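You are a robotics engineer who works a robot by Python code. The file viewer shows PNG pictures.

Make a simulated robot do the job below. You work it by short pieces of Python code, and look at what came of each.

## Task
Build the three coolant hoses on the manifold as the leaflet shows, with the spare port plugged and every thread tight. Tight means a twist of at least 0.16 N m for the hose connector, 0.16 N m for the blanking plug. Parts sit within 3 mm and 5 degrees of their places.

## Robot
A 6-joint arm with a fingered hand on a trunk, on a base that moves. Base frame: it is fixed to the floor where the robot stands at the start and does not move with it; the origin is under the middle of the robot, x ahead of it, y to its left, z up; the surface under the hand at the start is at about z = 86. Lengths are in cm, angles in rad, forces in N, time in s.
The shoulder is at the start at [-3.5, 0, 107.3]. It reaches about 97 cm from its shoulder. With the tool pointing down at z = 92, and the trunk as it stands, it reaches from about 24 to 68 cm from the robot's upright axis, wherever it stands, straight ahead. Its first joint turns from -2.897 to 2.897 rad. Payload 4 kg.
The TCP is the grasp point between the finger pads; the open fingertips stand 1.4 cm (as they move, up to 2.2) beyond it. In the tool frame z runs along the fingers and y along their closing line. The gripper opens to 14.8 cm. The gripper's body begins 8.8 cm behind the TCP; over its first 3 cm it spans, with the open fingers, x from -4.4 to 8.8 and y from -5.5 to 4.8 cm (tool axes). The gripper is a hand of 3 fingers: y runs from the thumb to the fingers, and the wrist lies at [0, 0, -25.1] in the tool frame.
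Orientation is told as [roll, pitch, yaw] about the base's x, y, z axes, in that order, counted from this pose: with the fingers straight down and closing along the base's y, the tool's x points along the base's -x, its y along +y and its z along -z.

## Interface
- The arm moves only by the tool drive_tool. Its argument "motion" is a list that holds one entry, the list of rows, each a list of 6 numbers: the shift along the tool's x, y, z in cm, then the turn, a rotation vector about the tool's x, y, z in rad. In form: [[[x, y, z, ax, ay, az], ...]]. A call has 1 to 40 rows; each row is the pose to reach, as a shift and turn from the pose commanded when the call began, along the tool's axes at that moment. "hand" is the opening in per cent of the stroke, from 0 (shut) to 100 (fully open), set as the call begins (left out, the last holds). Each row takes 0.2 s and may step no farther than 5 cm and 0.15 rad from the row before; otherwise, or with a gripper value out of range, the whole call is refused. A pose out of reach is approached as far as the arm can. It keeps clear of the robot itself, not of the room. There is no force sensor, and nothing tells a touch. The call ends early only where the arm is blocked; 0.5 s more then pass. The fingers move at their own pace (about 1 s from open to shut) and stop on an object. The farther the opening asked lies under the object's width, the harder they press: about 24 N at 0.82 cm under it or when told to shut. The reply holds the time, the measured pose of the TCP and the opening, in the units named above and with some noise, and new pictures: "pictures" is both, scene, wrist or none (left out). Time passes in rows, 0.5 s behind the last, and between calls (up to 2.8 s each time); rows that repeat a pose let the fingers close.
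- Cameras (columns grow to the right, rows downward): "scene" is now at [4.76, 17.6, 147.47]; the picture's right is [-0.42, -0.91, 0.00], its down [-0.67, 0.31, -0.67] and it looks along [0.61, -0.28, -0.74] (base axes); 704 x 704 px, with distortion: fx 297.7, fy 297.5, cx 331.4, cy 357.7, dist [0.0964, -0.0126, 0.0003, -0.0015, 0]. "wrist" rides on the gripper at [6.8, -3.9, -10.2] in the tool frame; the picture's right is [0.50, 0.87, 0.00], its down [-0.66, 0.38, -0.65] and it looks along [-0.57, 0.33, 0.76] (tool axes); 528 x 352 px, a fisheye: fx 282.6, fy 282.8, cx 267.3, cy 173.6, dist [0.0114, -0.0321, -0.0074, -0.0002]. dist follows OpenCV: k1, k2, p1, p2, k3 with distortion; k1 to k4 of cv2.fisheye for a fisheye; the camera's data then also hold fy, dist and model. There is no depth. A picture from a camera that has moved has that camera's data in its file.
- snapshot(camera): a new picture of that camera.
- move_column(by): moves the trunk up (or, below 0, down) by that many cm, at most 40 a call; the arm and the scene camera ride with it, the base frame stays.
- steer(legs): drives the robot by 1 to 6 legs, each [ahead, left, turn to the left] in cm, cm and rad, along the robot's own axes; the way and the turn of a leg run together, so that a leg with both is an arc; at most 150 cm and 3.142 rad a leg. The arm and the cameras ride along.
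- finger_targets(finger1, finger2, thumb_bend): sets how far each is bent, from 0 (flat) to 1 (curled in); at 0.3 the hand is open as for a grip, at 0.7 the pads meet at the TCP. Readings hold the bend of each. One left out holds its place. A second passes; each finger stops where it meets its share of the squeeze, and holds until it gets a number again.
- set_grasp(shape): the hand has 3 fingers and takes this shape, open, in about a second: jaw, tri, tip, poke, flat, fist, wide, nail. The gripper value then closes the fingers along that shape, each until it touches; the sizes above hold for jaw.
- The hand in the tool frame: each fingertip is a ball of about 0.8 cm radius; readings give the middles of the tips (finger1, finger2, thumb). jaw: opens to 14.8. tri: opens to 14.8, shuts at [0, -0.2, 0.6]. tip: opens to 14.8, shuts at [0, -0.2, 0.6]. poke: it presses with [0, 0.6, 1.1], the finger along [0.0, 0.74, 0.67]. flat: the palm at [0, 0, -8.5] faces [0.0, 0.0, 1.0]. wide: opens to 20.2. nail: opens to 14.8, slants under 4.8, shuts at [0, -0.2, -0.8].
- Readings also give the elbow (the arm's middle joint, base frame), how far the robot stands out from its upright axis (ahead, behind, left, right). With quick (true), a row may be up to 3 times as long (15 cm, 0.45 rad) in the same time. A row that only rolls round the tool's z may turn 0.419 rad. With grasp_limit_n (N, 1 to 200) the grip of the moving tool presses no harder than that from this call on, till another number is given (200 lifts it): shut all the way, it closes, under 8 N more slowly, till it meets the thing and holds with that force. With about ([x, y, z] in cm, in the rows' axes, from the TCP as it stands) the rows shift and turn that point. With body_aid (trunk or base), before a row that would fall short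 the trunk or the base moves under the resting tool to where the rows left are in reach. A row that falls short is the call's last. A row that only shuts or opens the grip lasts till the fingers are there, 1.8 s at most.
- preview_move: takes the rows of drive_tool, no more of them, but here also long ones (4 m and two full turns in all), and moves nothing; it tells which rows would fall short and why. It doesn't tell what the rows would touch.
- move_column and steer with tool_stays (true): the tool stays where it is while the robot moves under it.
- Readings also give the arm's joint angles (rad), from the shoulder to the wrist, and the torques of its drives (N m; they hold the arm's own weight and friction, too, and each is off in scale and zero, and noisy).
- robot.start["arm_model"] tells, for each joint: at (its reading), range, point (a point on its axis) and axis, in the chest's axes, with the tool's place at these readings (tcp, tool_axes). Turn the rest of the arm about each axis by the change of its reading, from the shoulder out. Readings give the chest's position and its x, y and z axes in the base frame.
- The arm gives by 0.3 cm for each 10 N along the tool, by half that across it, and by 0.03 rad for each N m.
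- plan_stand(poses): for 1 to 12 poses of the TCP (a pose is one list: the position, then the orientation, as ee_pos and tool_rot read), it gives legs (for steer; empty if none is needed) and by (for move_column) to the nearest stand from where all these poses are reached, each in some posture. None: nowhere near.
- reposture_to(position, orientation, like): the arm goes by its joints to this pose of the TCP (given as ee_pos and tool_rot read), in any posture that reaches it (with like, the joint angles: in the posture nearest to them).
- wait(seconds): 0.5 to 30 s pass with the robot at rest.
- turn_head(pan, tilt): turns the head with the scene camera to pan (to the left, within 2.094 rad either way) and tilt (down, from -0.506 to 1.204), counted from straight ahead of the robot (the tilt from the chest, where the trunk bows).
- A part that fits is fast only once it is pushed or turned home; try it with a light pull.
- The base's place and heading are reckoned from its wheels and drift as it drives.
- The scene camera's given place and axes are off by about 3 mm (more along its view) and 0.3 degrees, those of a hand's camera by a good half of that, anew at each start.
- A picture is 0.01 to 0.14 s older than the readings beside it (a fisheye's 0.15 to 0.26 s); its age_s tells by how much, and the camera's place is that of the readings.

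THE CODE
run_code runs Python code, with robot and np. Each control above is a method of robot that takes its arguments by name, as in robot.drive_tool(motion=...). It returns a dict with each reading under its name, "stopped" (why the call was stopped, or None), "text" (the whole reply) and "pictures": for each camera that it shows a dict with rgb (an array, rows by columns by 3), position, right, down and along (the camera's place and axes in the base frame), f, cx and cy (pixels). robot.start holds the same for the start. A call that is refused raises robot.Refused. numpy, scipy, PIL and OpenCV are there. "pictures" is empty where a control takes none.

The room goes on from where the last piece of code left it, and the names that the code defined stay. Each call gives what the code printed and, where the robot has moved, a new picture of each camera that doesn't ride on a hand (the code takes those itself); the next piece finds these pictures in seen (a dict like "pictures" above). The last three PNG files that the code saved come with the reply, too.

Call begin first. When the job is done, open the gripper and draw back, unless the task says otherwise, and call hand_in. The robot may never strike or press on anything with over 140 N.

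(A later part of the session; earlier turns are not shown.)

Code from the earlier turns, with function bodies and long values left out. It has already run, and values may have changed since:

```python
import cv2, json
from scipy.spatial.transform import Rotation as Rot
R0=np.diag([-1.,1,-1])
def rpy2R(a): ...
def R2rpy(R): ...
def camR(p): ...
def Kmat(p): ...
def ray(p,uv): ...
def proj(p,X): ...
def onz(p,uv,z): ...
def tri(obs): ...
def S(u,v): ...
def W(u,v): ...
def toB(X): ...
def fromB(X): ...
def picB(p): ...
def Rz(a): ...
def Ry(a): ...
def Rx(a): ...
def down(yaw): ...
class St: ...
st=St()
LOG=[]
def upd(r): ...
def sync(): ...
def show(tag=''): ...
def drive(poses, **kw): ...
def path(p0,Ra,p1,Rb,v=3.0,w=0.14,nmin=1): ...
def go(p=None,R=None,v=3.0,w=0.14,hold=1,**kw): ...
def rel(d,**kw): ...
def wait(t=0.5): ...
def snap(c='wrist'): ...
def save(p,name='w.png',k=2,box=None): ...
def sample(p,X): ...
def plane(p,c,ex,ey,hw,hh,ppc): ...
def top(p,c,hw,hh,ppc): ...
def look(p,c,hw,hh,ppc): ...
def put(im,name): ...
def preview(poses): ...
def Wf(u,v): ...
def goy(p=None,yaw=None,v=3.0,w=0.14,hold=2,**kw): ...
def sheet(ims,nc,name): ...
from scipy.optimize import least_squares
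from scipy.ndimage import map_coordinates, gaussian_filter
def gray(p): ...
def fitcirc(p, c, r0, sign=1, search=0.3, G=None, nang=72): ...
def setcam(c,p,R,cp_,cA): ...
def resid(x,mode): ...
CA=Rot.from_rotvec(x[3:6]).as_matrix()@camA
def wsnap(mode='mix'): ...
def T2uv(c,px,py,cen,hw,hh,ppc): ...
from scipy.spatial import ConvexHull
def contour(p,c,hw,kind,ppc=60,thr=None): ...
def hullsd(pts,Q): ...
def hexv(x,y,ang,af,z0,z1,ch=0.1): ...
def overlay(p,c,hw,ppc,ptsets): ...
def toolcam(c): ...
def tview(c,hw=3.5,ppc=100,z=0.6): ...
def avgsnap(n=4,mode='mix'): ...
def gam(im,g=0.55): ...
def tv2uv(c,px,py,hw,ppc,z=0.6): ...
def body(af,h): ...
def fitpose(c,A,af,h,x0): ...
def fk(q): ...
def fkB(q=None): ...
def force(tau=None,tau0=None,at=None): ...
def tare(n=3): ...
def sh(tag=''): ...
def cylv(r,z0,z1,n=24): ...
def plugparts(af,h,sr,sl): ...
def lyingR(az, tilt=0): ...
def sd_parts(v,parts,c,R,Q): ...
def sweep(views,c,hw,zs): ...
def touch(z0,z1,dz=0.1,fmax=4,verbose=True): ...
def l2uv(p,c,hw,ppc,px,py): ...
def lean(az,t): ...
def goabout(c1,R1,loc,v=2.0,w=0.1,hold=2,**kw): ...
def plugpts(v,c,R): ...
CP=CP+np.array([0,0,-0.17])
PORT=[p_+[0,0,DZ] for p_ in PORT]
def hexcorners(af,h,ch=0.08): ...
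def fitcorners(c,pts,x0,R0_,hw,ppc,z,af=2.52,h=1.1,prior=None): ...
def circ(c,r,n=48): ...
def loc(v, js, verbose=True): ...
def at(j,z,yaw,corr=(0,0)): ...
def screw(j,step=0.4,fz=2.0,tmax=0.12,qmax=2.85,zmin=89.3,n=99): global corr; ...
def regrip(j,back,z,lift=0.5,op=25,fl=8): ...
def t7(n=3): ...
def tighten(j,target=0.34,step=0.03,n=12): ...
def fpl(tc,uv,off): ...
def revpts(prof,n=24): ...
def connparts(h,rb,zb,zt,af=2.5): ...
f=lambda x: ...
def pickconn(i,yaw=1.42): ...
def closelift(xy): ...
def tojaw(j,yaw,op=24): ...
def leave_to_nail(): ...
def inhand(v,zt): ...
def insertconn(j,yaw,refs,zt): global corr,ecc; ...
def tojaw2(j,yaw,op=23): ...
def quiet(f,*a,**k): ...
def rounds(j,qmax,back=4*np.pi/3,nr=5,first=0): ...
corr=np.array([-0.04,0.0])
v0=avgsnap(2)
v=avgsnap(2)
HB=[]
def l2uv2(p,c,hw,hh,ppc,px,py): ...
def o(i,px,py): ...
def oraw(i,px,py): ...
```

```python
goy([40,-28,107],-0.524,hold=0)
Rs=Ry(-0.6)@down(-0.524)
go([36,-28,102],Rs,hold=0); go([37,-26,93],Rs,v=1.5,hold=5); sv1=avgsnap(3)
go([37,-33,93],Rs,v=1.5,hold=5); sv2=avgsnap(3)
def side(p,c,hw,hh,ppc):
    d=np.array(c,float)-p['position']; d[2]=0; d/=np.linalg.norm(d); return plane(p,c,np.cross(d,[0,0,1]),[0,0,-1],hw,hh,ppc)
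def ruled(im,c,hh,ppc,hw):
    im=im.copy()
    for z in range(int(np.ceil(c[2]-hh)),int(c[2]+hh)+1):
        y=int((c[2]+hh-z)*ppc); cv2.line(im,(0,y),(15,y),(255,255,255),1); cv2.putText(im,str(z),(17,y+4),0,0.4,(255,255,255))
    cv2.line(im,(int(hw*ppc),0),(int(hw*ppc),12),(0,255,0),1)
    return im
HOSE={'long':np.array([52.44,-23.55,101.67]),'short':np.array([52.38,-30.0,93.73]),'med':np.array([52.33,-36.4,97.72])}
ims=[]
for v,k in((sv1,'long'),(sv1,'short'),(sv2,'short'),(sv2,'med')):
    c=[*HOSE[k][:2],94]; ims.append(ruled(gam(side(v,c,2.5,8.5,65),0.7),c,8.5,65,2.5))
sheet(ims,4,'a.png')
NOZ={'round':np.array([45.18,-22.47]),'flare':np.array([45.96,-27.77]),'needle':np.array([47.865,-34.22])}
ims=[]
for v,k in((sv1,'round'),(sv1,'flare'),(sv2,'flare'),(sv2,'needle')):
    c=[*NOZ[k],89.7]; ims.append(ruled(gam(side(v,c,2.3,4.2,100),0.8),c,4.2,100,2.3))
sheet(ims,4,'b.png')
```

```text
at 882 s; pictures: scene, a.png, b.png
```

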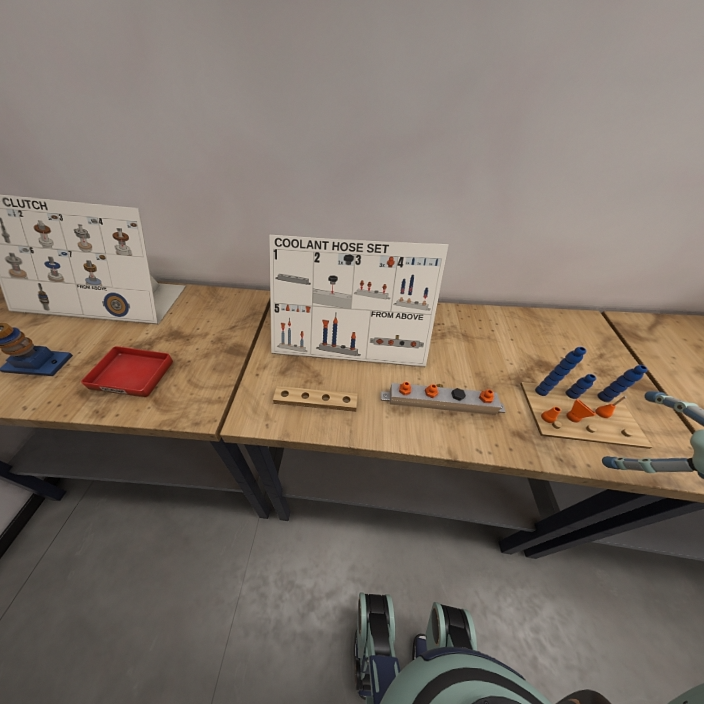

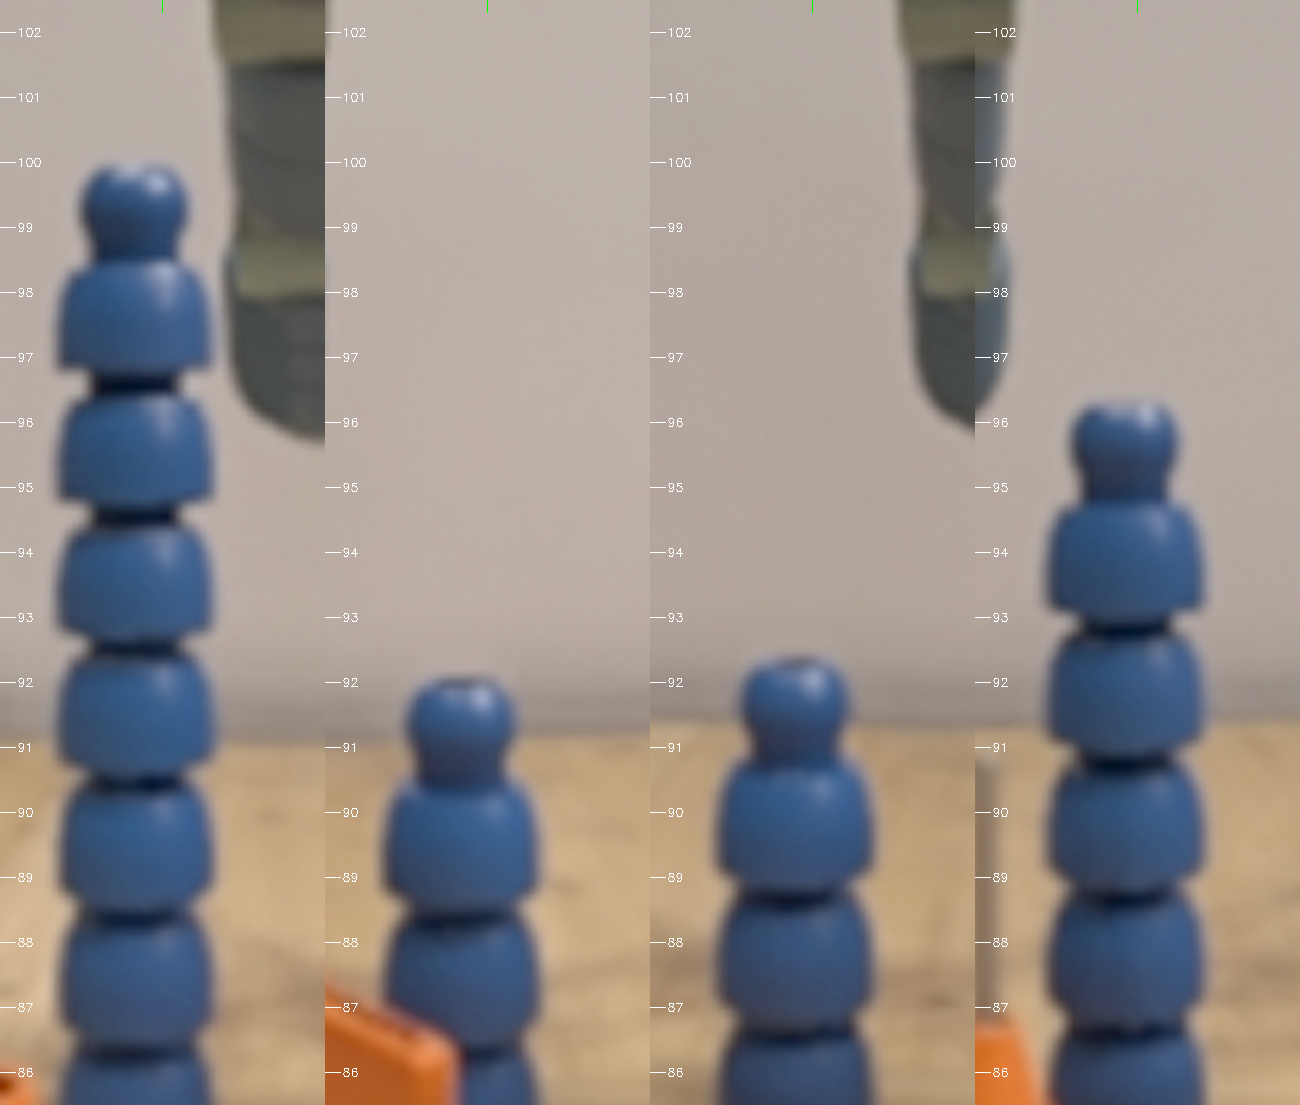

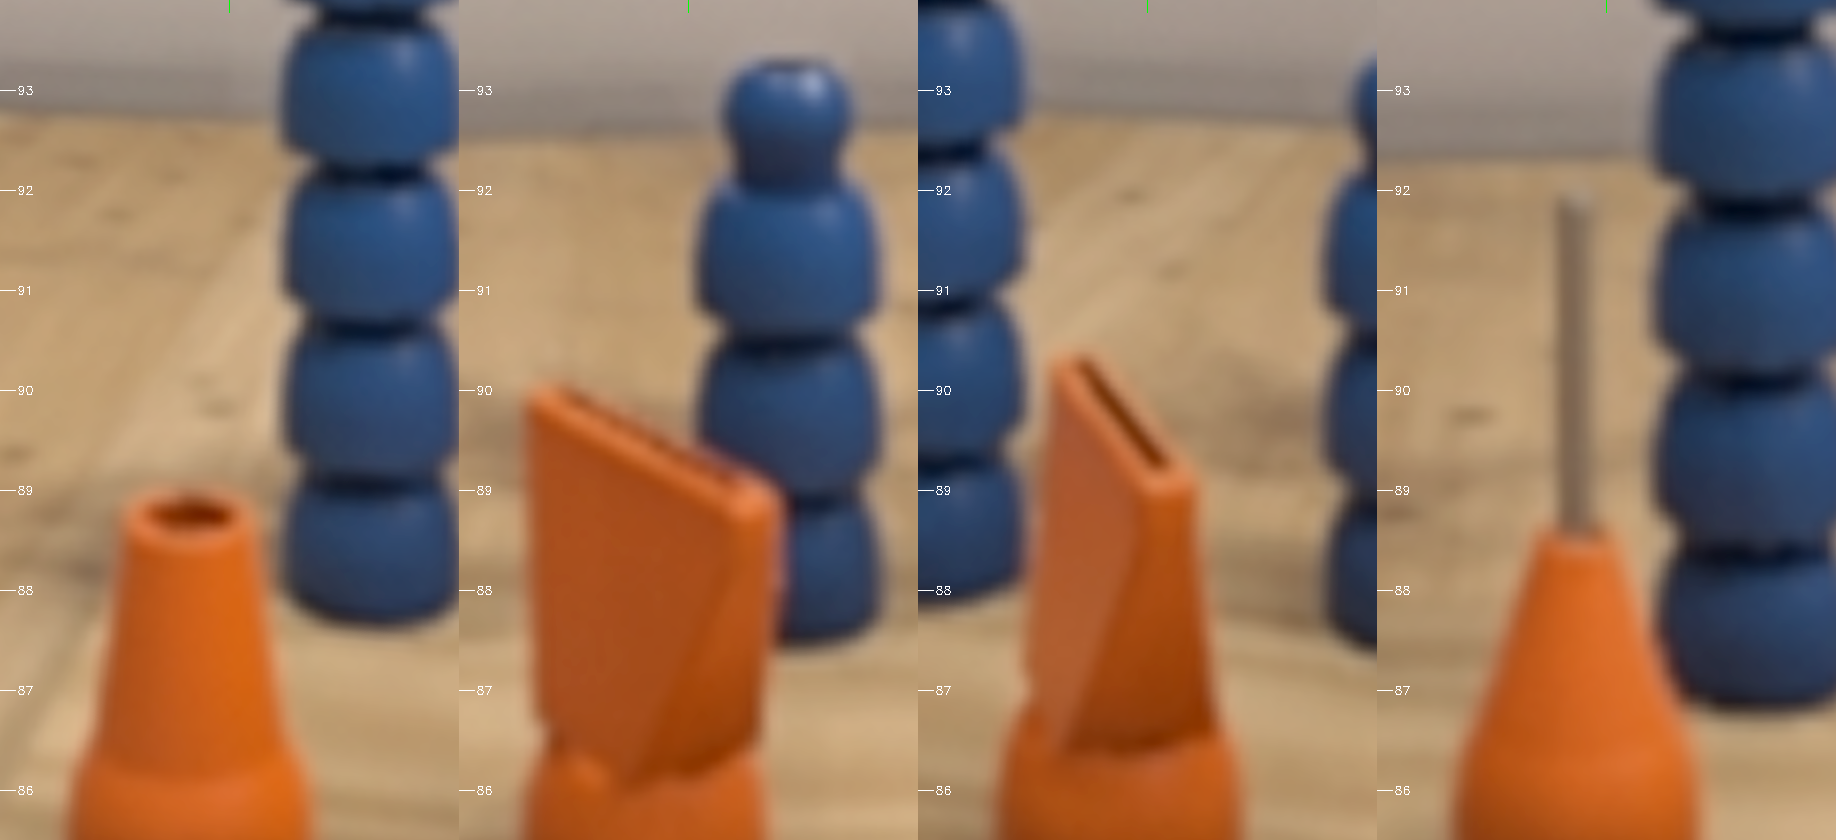

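```python
sh(); print(st.r['text'])
for v in(sv1,sv2): print(v['tcp']-v['cp'],Rot.from_matrix(v['R']@v['cR'].T).as_rotvec())
for l in LOG[-6:]: print(l['t'],l['chest'],l['cax'][2],l['p']-l['cp'],l['q'])
```

```text
t 882.4 cmd [ 37. -33.  93.] fk-cmd [ 0.16 -0.23  1.64] m-cmd [ 0.21 -0.3   1.44] F [-1.1  0.7  1.8] t7 -0.02 q7 -2.948 op 14.74
time_s: 882.4
ee_pos: [59.91, -44.68, 94.44]
tool_rot: [0.327, -0.5, -0.197]
opening: 14.74
shape: jaw
bend: [0.3, 0.3, 0.3]
fingertips: [[7.09, 4.13, 0.59], [-7.07, 4.13, 0.63], [-0.02, -8.21, 0.61]]
joint angles: [0.941, 0.305, 0.0, 2.066, 1.204, 0.641, -2.948]
joint torques: [1.72, -15.54, 0.06, -5.7, 0.32, 0.13, -0.02]
elbow: [27.7, -35.44, 139.62]
joints allow a turn about the tool's z of: [5.934, 0.0]
trunk travel left (down, up): [-22.5, 9.2]
robot x, y, heading: [12.5, -29.02, 0.411]
stands out: [45.1, 30.2, 33.2, 41.9]
chest position: [6.72, -31.49, 107.83]
chest axes: [[0.9014, 0.3987, -0.1686], [-0.4045, 0.9145, 0.0], [0.1542, 0.0682, 0.9857]]
head pan, tilt: [0.101, 0.852]
[ 0.077 -0.184  1.33 ] [0.005 0.012 0.001]
[ 0.205 -0.297  1.44 ] [0.004 0.01  0.001]
869.3 [ -6.285   0.045 107.83 ] [0.169 0.001 0.986] [0.151 0.064 0.08 ] [ 0.485  0.524  0.     1.063  0.084  1.401 -2.662]
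874.4 [ -6.285   0.045 107.83 ] [0.169 0.001 0.986] [0.086 0.064 0.04 ] [ 0.513  0.567  0.     0.99   0.082  1.44  -0.003]
877.3 [ -6.267   0.037 107.83 ] [0.169 0.001 0.986] [ 0.044 -0.011  0.   ] [ 0.639  0.257  0.     1.522  0.108  1.229 -1.714]
878.7 [ -6.304   0.053 107.83 ] [0.168 0.001 0.986] [ 0.096 -0.058 -0.03 ] [ 0.909  0.061  0.     2.155  1.049  0.686 -2.716]
880.3 [ -6.272   0.05  107.83 ] [0.169 0.001 0.986] [ 0.077 -0.184  1.33 ] [ 0.826  0.192  0.     2.243  1.342  0.548 -3.012]
882.4 [ -6.285   0.045 107.83 ] [0.169 0.001 0.986] [ 0.205 -0.297  1.44 ] [ 0.941  0.305  0.     2.066  1.204  0.641 -2.948]
at 882 s; pictures: none, as the robot has not moved
```

```python
sync()
go([37,-30,103],v=2,hold=0)
go([40,-20,108],down(-0.524),hold=3); st.yaw=-0.524; sh()
def resync(n=6):
    dp=[];dR=[];df=[]; p0=st.cp.copy()
    for k in range(n):
        d=np.array([[1,0,0],[-1,0,0],[0,1,0],[0,-1,0],[0,0,1],[0,0,-1]])[k%6]*1.5
        goy(p0+d,st.yaw+0.1*(-1)**k,hold=4); dp.append(st.p-st.cp); df.append(fkB()[0]-st.cp); dR.append(Rot.from_matrix(st.R@st.cR.T).as_rotvec())
    dp=np.mean(dp,0)-[0.04,0,0.06]; df=np.mean(df,0)-[0.03,0.02,0.13]; dR=np.mean(dR,0); print(dp,df,dR.round(4))
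    st.cp=st.cp+(dp+df)/2; st.cR=Rot.from_rotvec(dR).as_matrix()@st.cR
    goy(p0,hold=2)
print(np.mean([Rot.from_matrix(l['R']@l['cR'].T).as_rotvec() for l in LOG[20:-8] if l['cR'] is not None],0).round(4))
goy([46,-5,106],hold=0)
resync(); resync()
goy([47.2,0,98],-0.524,hold=5); sh(); v=avgsnap(2)
for j in (0,1,3): print(fitcirc(v,PORT[j]+[0,0,2.77],0.44,search=0.25),PORT[j])
sv1=setcam(sv1,sv1['tcp']-[0.04,0,0.06],sv1['R'],CP,CA); sv2=setcam(sv2,sv2['tcp']-[0.04,0,0.06],sv2['R'],CP,CA)
ims=[]
for v,k in((sv1,'round'),(sv1,'flare'),(sv2,'flare'),(sv2,'needle')):
    c=[*NOZ[k],89.7]; ims.append(ruled(gam(side(v,c,2.3,4.2,100),0.8),c,4.2,100,2.3))
sheet(ims,4,'b.png')
```

```text
t 885.5 cmd [ 40. -20. 108.] fk-cmd [-0.08  0.09  0.1 ] m-cmd [0.11 0.01 0.01] F [-0.3  0.6  3.1] t7 -0.05 q7 -1.555 op 14.74
[ 0.001 -0.001  0.002]
[-0.172 -0.011  0.042] [-0.15  -0.036  0.081] [-0.    -0.001  0.003]
[-0.016 -0.037 -0.048] [-0.024  0.005 -0.048] [ 0.001  0.    -0.002]
 t 903.7 cmd [47.2  0.  98. ] fk-cmd [0.1  0.13 0.21] m-cmd [-0.03  0.15  0.02] F [-0.2  0.4  1.1] t7 -0.04 q7 -1.051 op 14.74
(array([47.169,  8.878, 91.97 ]), np.float64(0.4279373034629955), np.float64(0.008753259271001032)) [47.23  9.04 89.2 ]
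(array([47.144,  2.897, 91.97 ]), np.float64(0.4254509263925975), np.float64(0.015387620031638832)) [47.203  3.04  89.2  ]
(array([47.093, -9.054, 91.97 ]), np.float64(0.4172322303389538), np.float64(0.00900310023635039)) [47.149 -8.96  89.2  ]
at 904 s; pictures: scene, b.png
```

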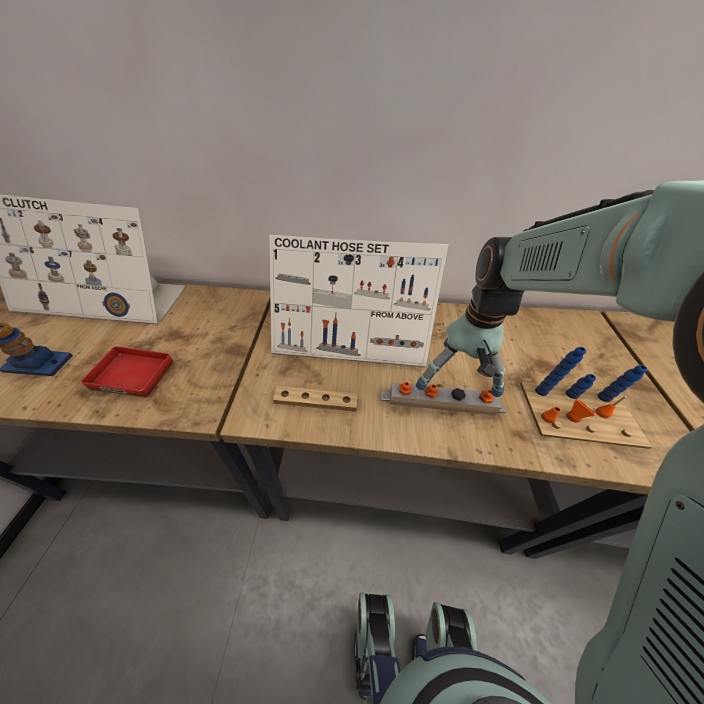

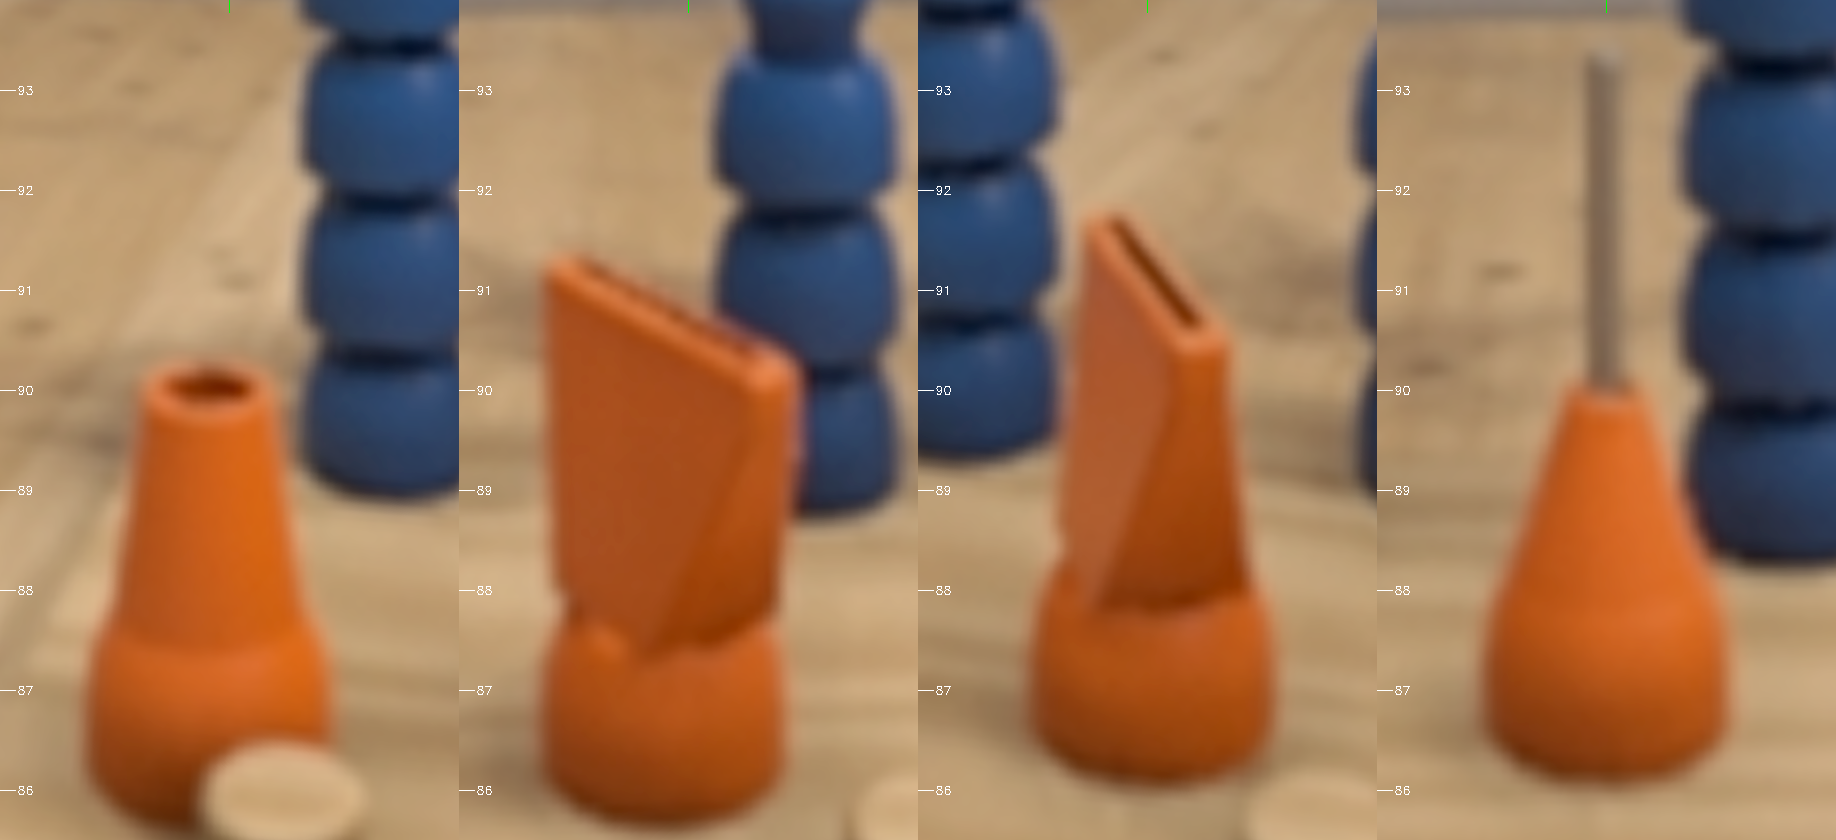

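```python
_drive=drive
def drive(poses,**kw):
    r=_drive(poses,**kw)
    if 'short' in r['text'].lower(): print('!! SHORT', r['text'][:400])
    return r
YW=np.radians(-28)
goy([47.2,-5,106],YW,hold=0,hand=28)
goy([*HOSE['med'][:2],106],YW,hold=0)
goy([*HOSE['med'][:2],100.5],YW,v=1.5,hold=5); sh(); v=avgsnap(2)
cc,r_,e=fitcirc(v,HOSE['med'],0.43,search=0.3,G=v['rgb'][...,2].astype(float)); print(cc,r_,e)
put(overlay(v,HOSE['med']+[0,0,-2],5,90,[(proj(v,circ(cc,r_)),(0,255,0)),(proj(v,circ([*cc[:2],86.52],1.2)),(255,0,0))]),'a.png')
```

```text
t 909.6 cmd [ 52.33 -36.4  100.5 ] fk-cmd [0.04 0.07 0.25] m-cmd [0.03 0.05 0.17] F [ 0.9  0.5 -7. ] t7 -0.05 q7 -1.702 op 4.15
[ 52.414 -36.521  97.72 ] 0.4090020256313701 0.006402129469493119
at 910 s; pictures: scene, a.png
```

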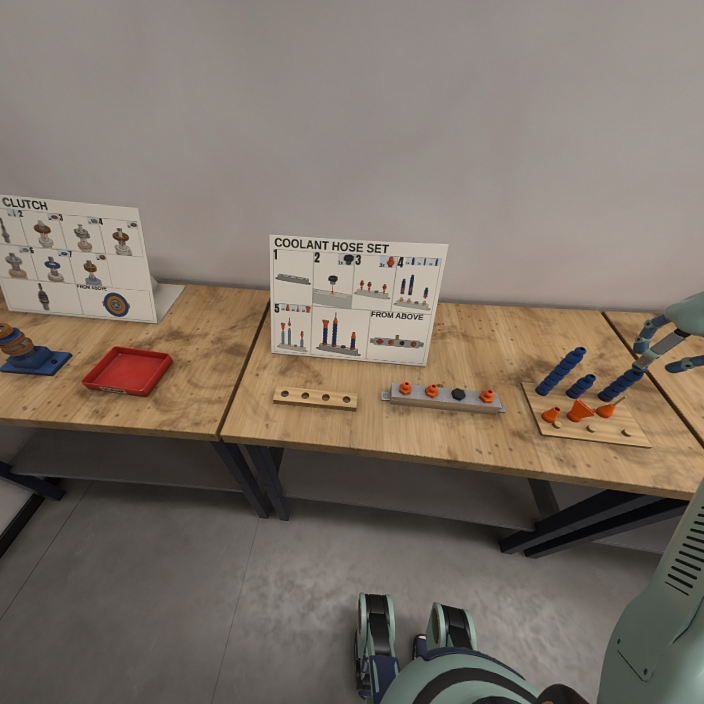

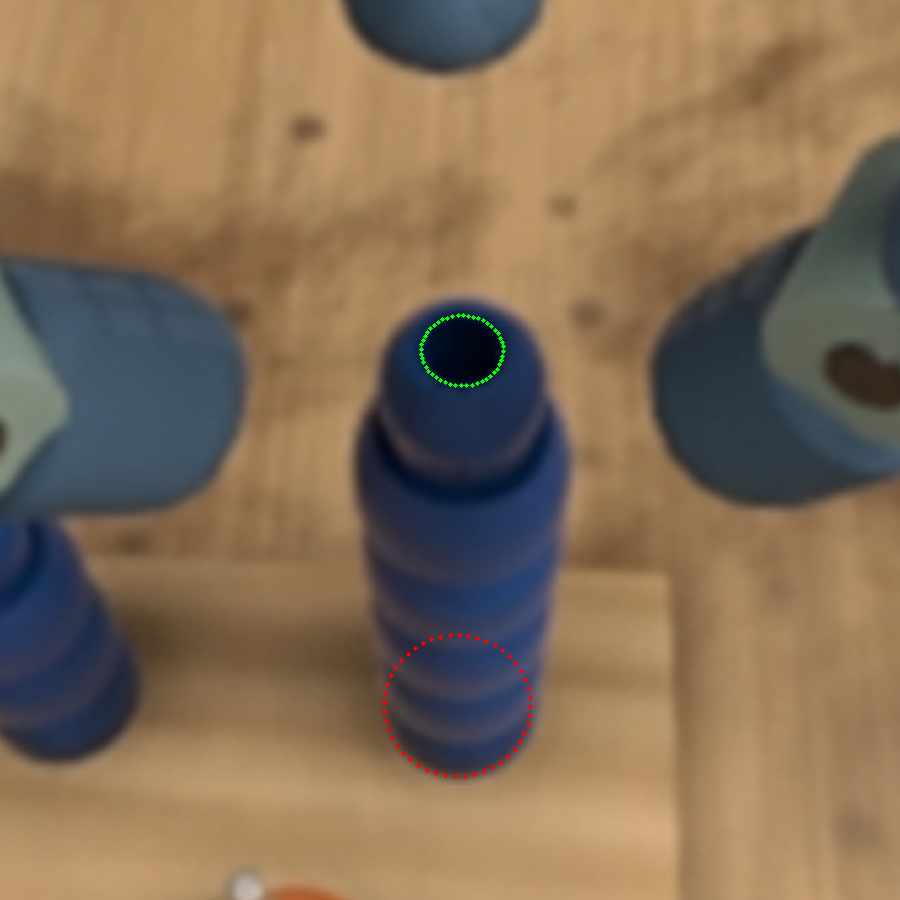

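```python
xy=np.array([52.39,-36.49]); tare(2)
for z in (97,94.5,92.5,90.9):
    goy([*xy,z],v=0.7,hold=1); sh()
wait(0.5); h0=avgsnap(2); save(h0,'w.png')
def hosepts(v,base,axis,n):
    axis=np.array(axis,float)/np.linalg.norm(axis); R=Rot.align_vectors([axis],[[0,0,1]])[0].as_matrix(); out=[]
    for k in range(n): out.append((proj(v,base+circ([0,0,2*k],1.2,32)@R.T),(255,0,0)))
    out.append((proj(v,base+circ([0,0,2*n+1.2],0.42,24)@R.T),(0,255,0)))
    return out
put(overlay(h0,[*xy,92],8,60,hosepts(h0,np.array([*xy,86.52]),[0,0,1],5)),'a.png')
```

```text
t 911.6 cmd [ 52.39 -36.49  97.  ] fk-cmd [-0.01  0.06  0.18] m-cmd [ 0.1  -0.01 -0.04] F [-0.1  0.1 -0.4] t7 0.01 q7 -1.707 op 4.15
 t 913.1 cmd [ 52.39 -36.49  94.5 ] fk-cmd [-0.05 -0.    0.24] m-cmd [0.02 0.09 0.13] F [ 0.   0.1 -0.1] t7 0.05 q7 -1.709 op 4.15
 t 914.0 cmd [ 52.39 -36.49  92.5 ] fk-cmd [-0.1   0.13  0.14] m-cmd [-0.12  0.12  0.13] F [-0.3  0.1  0.8] t7 0.06 q7 -1.71 op 4.15
 t 915.1 cmd [ 52.39 -36.49  90.9 ] fk-cmd [0.07 0.05 0.19] m-cmd [ 0.06  0.01 -0.14] F [ 0.3 -0.2 -0.9] t7 0.03 q7 -1.71 op 4.15
at 916 s; pictures: scene, w.png, a.png
```

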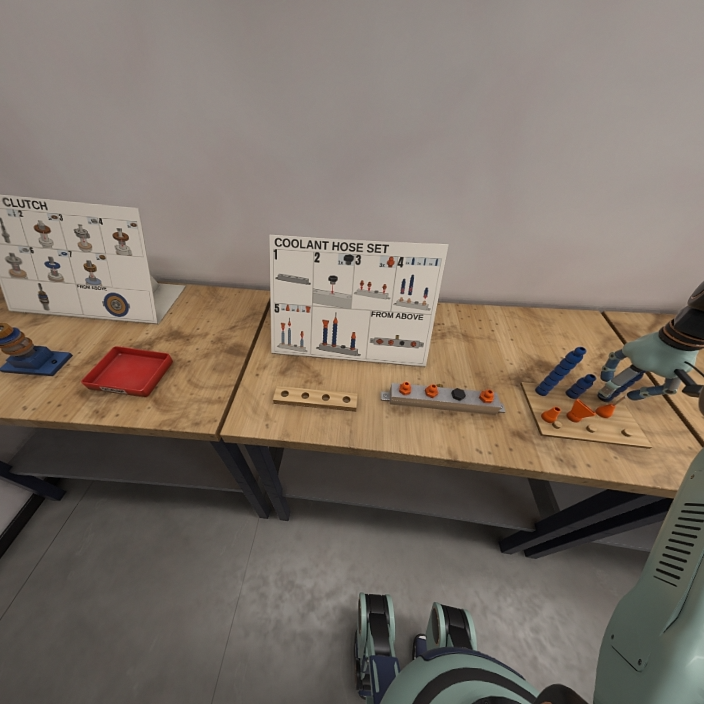

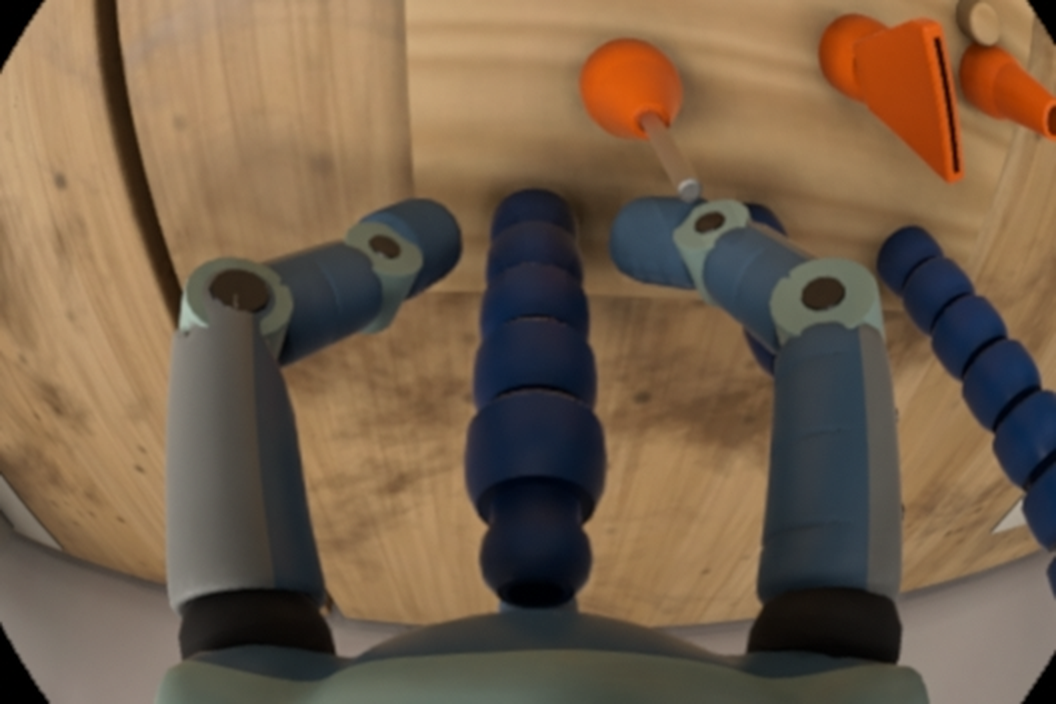

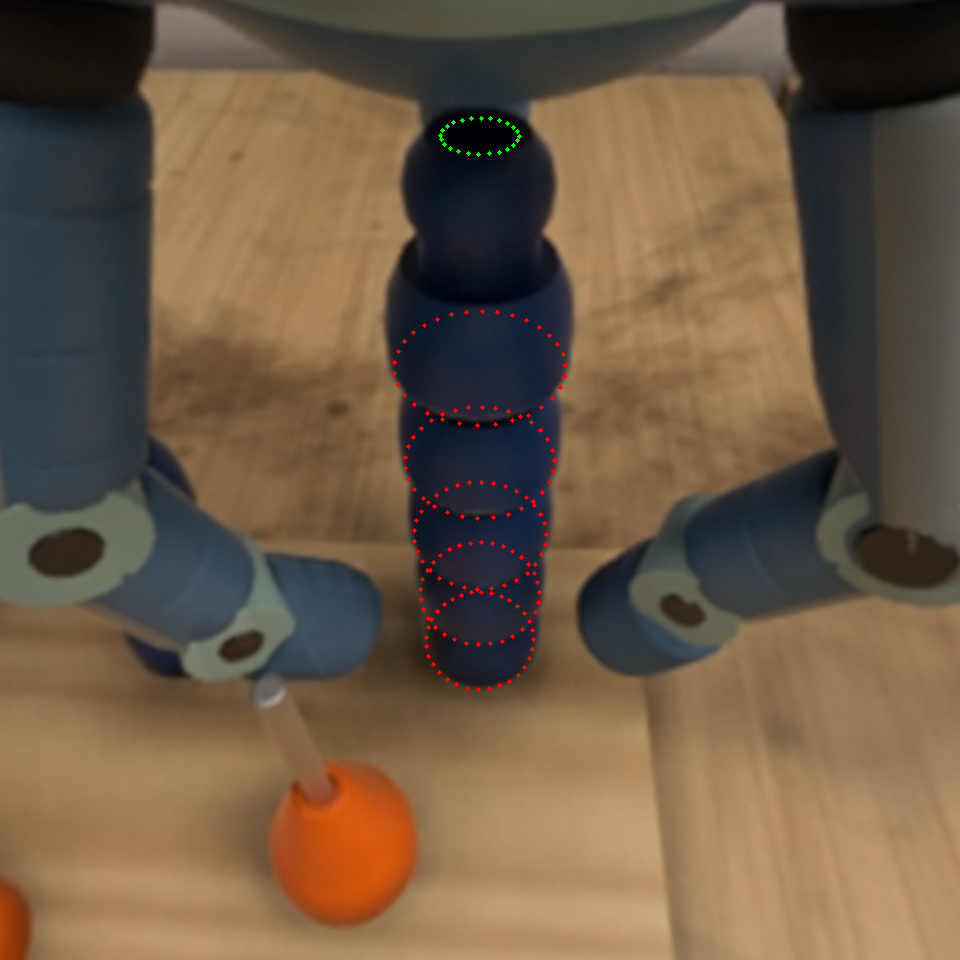

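```python
tare(2); goy(hand=0,grasp_limit_n=8,hold=6); sh(); print(st.r['fingertips']); h1=avgsnap(2)
for z in (91.2,91.6,92.2,93.0):
    goy([*xy,z],v=0.2,hold=1); sh()
    if abs(force()[2])>8: break
wait(1.0); h2=avgsnap(2); print(st.r['fingertips'])
def those(v,base,axis,n,hw=7.5,ppc=60,zc=-1.2):
    t=setcam(v,np.zeros(3),R0,CP,CA); t['rgb']=gam(v['rgb'],0.65)
    return overlay(t,[0,0,-zc],hw,ppc,hosepts(t,R0@np.array(base),R0@np.array(axis),n))
sheet([those(k,[0,0,4.38],[0,0,-1],5) for k in(h1,h2)],2,'a.png')
```

```text
t 918.2 cmd [ 52.39 -36.49  90.9 ] fk-cmd [0.07 0.05 0.19] m-cmd [ 0.07  0.   -0.14] F [-0.  -0.2 -0.6] t7 -0.02 q7 -1.71 op 2.09
[[1.49, 0.89, 0.54], [-1.59, 0.94, 0.6], [-0.03, -1.76, 0.55]]
 t 918.9 cmd [ 52.39 -36.49  91.2 ] fk-cmd [0.07 0.09 0.19] m-cmd [0.05 0.09 0.04] F [ 0.1 -0.1 -1.2] t7 -0.01 q7 -1.71 op 2.09
 t 919.7 cmd [ 52.39 -36.49  91.6 ] fk-cmd [0.07 0.06 0.2 ] m-cmd [ 0.08 -0.01  0.2 ] F [ 0.1 -0.  -0.6] t7 0.0 q7 -1.71 op 2.09
 t 920.8 cmd [ 52.39 -36.49  92.2 ] fk-cmd [-0.05  0.05  0.11] m-cmd [0.04 0.11 0.09] F [-0.2 -0.  -0.3] t7 -0.05 q7 -1.71 op 2.09
 t 921.9 cmd [ 52.39 -36.49  93.  ] fk-cmd [0.03 0.05 0.11] m-cmd [ 0.04  0.   -0.09] F [ 0.2 -0.2 -0.7] t7 -0.02 q7 -1.709 op 2.09
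[[1.48, 0.81, 0.64], [-1.59, 0.94, 0.6], [-0.03, -1.76, 0.55]]
at 923 s; pictures: scene, a.png
```

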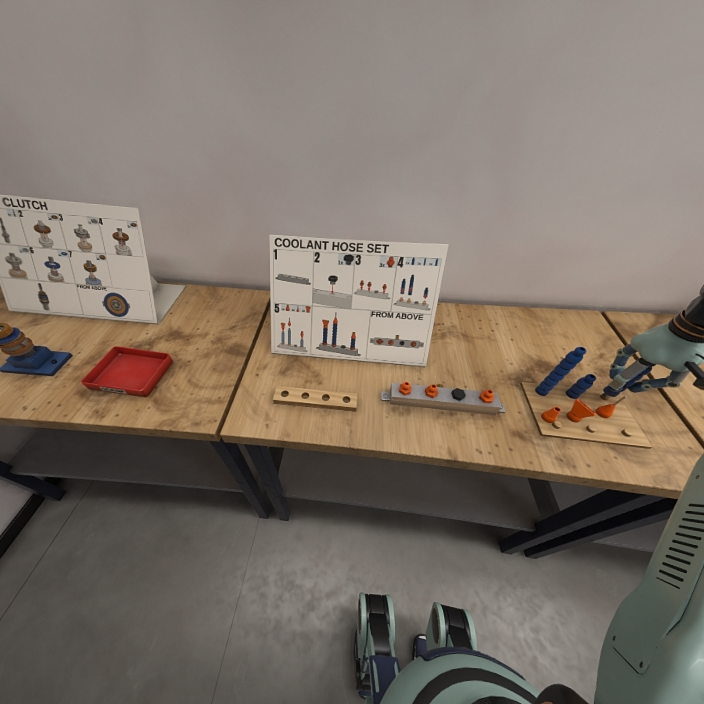

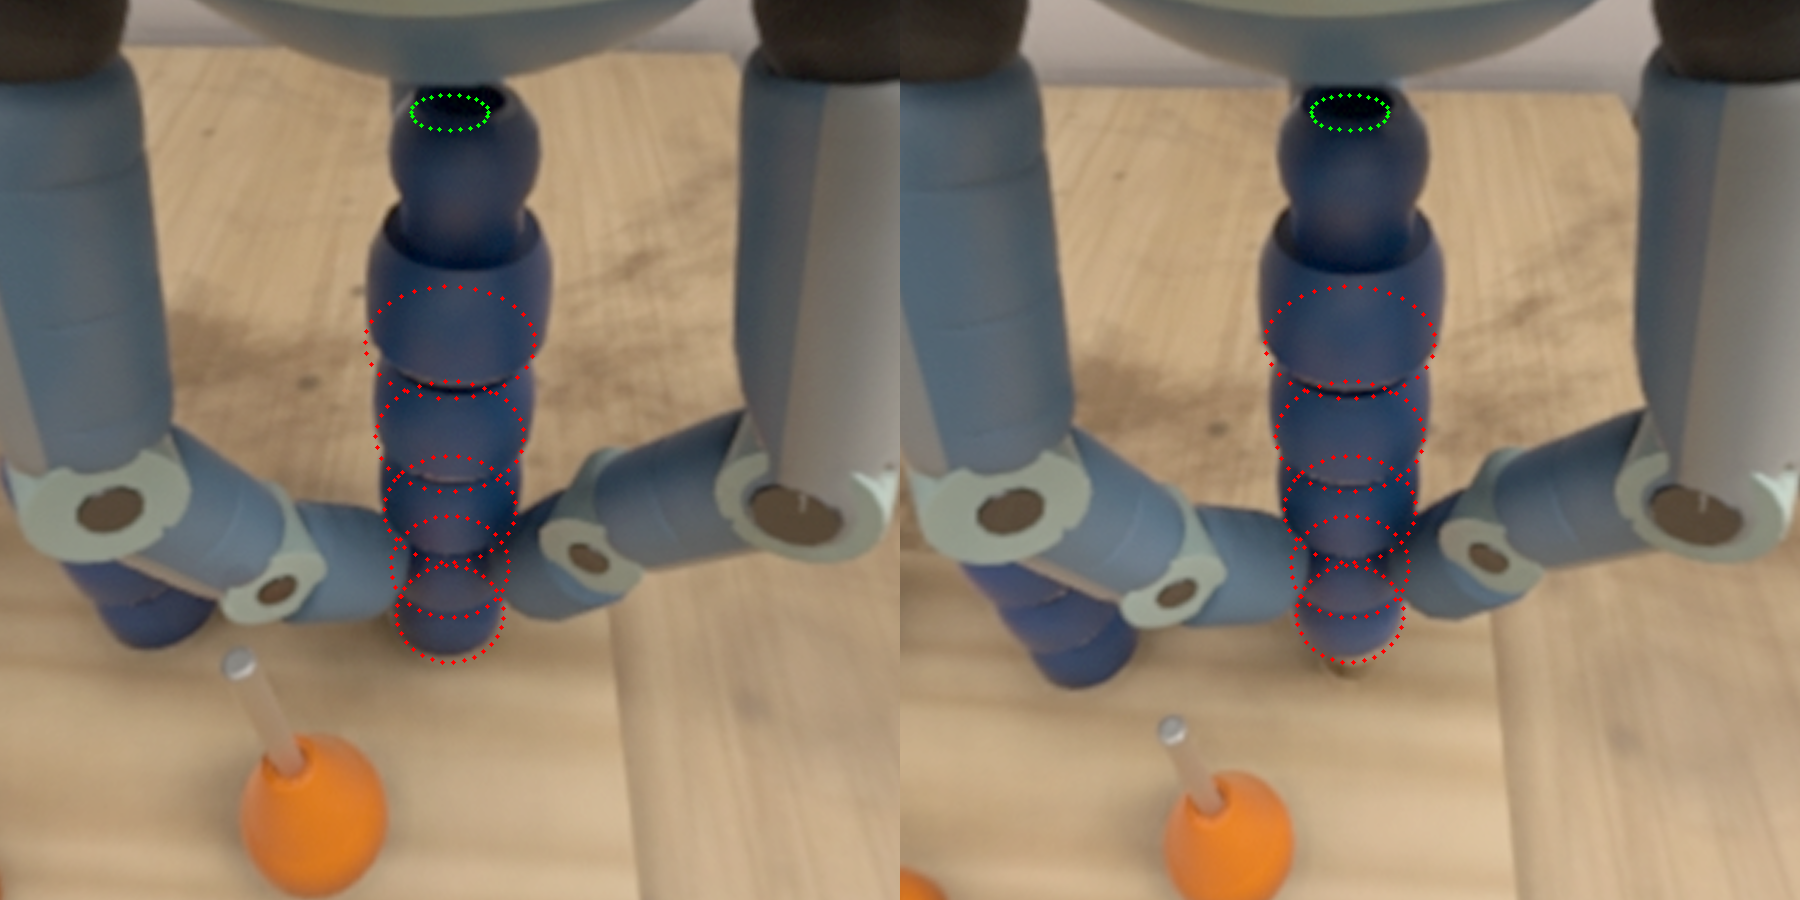

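```python
SOCK=[(1.17,0),(1.2,0.1),(1.21,0.5),(1.19,0.85),(1.12,1.2),(0.97,1.6)]
def hoseparts(n):
    P=[revpts([(r,z+2*k) for r,z in SOCK],32) for k in range(n)]
    zc=2*n+0.52; P.append(revpts([(np.sqrt(0.85**2-d*d),zc+d) for d in np.linspace(-0.55,0.68,9)],32)); P.append(revpts([(0.66,2*n-0.5),(0.66,2*n+0.1)],32))
    return P
def axR(tx,ty): return Rot.from_rotvec([tx,ty,0]).as_matrix()
def edgefit(t,parts,x0,feat,prior,mask=None,search=(4,2.5,1.5),Rextra=np.eye(3)):
    # t: camera; x=(base xyz, tiltx, tilty); feat: image that is high inside
    x=np.array(x0,float); feat=gaussian_filter(feat,0.6)
    for sr in search:
        Q=[];W=[]
        hulls=[proj(t,x[:3]+P@(axR(*x[3:5])@Rextra).T) for P in parts]
        for i,h in enumerate(hulls):
            H=h[ConvexHull(h).vertices]
            for a,b in zip(H,np.roll(H,-1,0)):
                L=np.linalg.norm(b-a)
                if L<1e-6: continue
                nn=np.array([b[1]-a[1],a[0]-b[0]])/L
                for s_ in np.arange(0.5,max(1,round(L/2)))/max(1,round(L/2)):
                    q=a+(b-a)*s_
                    if min(hullsd(g,q[None])[0] for k,g in enumerate(hulls) if k!=i)<0.8 if len(hulls)>1 else False: continue
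                    if mask is not None and not mask(q): continue
                    ss=np.linspace(-sr,sr,25); U=q+ss[:,None]*nn; I=map_coordinates(feat,[U[:,1],U[:,0]],order=1,mode='nearest'); g=-np.gradient(I,ss); k=g.argmax()
                    if 0<k<24: Q.append(U[k]);W.append(g[k])
        Q=np.array(Q);W=np.array(W);W=np.clip(W/np.percentile(W,75),0,1); keep=W>0.4; Q=Q[keep];W=W[keep]
        s=least_squares(lambda x:np.r_[W*sd_parts(t,parts,x[:3],axR(*x[3:5])@Rextra,Q),prior(x)],x,loss='soft_l1',f_scale=0.5); x=s.x
    return x,Q,np.sqrt(np.mean(s.fun[:len(Q)]**2))
def hose_in_hand(v,n,zbase,name='a.png',zc=None):
    t=setcam(v,np.zeros(3),R0,CP,CA); im=v['rgb'].astype(float); feat=-(im[...,0]+0.5*im[...,1])
    L=zbase-0.6
    def prior(x):
        g=x[:3]+axR(*x[3:5])@[0,0,L]; return [g[0]/0.02,g[1]/0.02,(x[2]+zbase)/0.05]
    u1=proj(t,[0,0,1.3])[0][1]; u2=proj(t,[0,0,-3.2])[0][1]
    mask=lambda q:(q[1]>u1 or q[1]<u2) and q[1]<300
    parts=hoseparts(n); x,Q,e=edgefit(t,parts,[0,0,-zbase,0,0],feat,prior,mask)
    base=R0@x[:3]; ax=R0@axR(*x[3:5])@[0,0,1]
    print('base in tool',base.round(2),'axis',ax.round(3),'rms',round(e,2),len(Q))
    t['rgb']=gam(v['rgb'],0.65); put(overlay(t,[0,0,n+0.6-zbase],7.5,60,hosepts(t,x[:3],R0@ax,n)+[(Q,(255,255,0))]),name)
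    return base,ax
goy(hand=0,grasp_limit_n=200,hold=5); print(st.r['fingertips'],st.r['opening'])
goy([*xy,108],v=1.5,hold=0)
YH=np.radians(-30)
goy([47,-15,108],YH,v=2.5,hold=0); goy([*PORT[0][:2],104],YH,v=2.5,hold=0); goy([*PORT[0][:2],100],YH,v=1.0,hold=5); sh(); print(st.r['fingertips'])
h3=avgsnap(3); hb,ha=hose_in_hand(h3,5,4.3)
print(fitcirc(h3,PORT[0]+[0,0,2.77],0.43,search=0.25),fitcirc(h3,PORT[1]+[0,0,2.77],0.43,search=0.25))
save(h3,'w.png')
```

```text
[[1.48, 0.81, 0.5], [-1.45, 0.92, 0.49], [-0.01, -1.68, 0.44]] 2.19
 t 933.5 cmd [ 47.23   9.04 100.  ] fk-cmd [0.06 0.05 0.14] m-cmd [ 0.1   0.21 -0.03] F [-0.5 -1.2  8.8] t7 -0.02 q7 -0.848 op 2.18
[[1.48, 0.81, 0.5], [-1.45, 0.92, 0.49], [-0.01, -1.68, 0.44]]
base in tool [0.02 0.02 4.02] axis [ 0.023 -0.004 -1.   ] rms 0.39 144
(array([47.256,  8.994, 91.97 ]), np.float64(0.42608649839210755), np.float64(0.012959467463013146)) (array([47.251,  2.985, 91.97 ]), np.float64(0.4187433484238828), np.float64(0.01156488514661791))
at 934 s; pictures: scene, a.png, w.png
```

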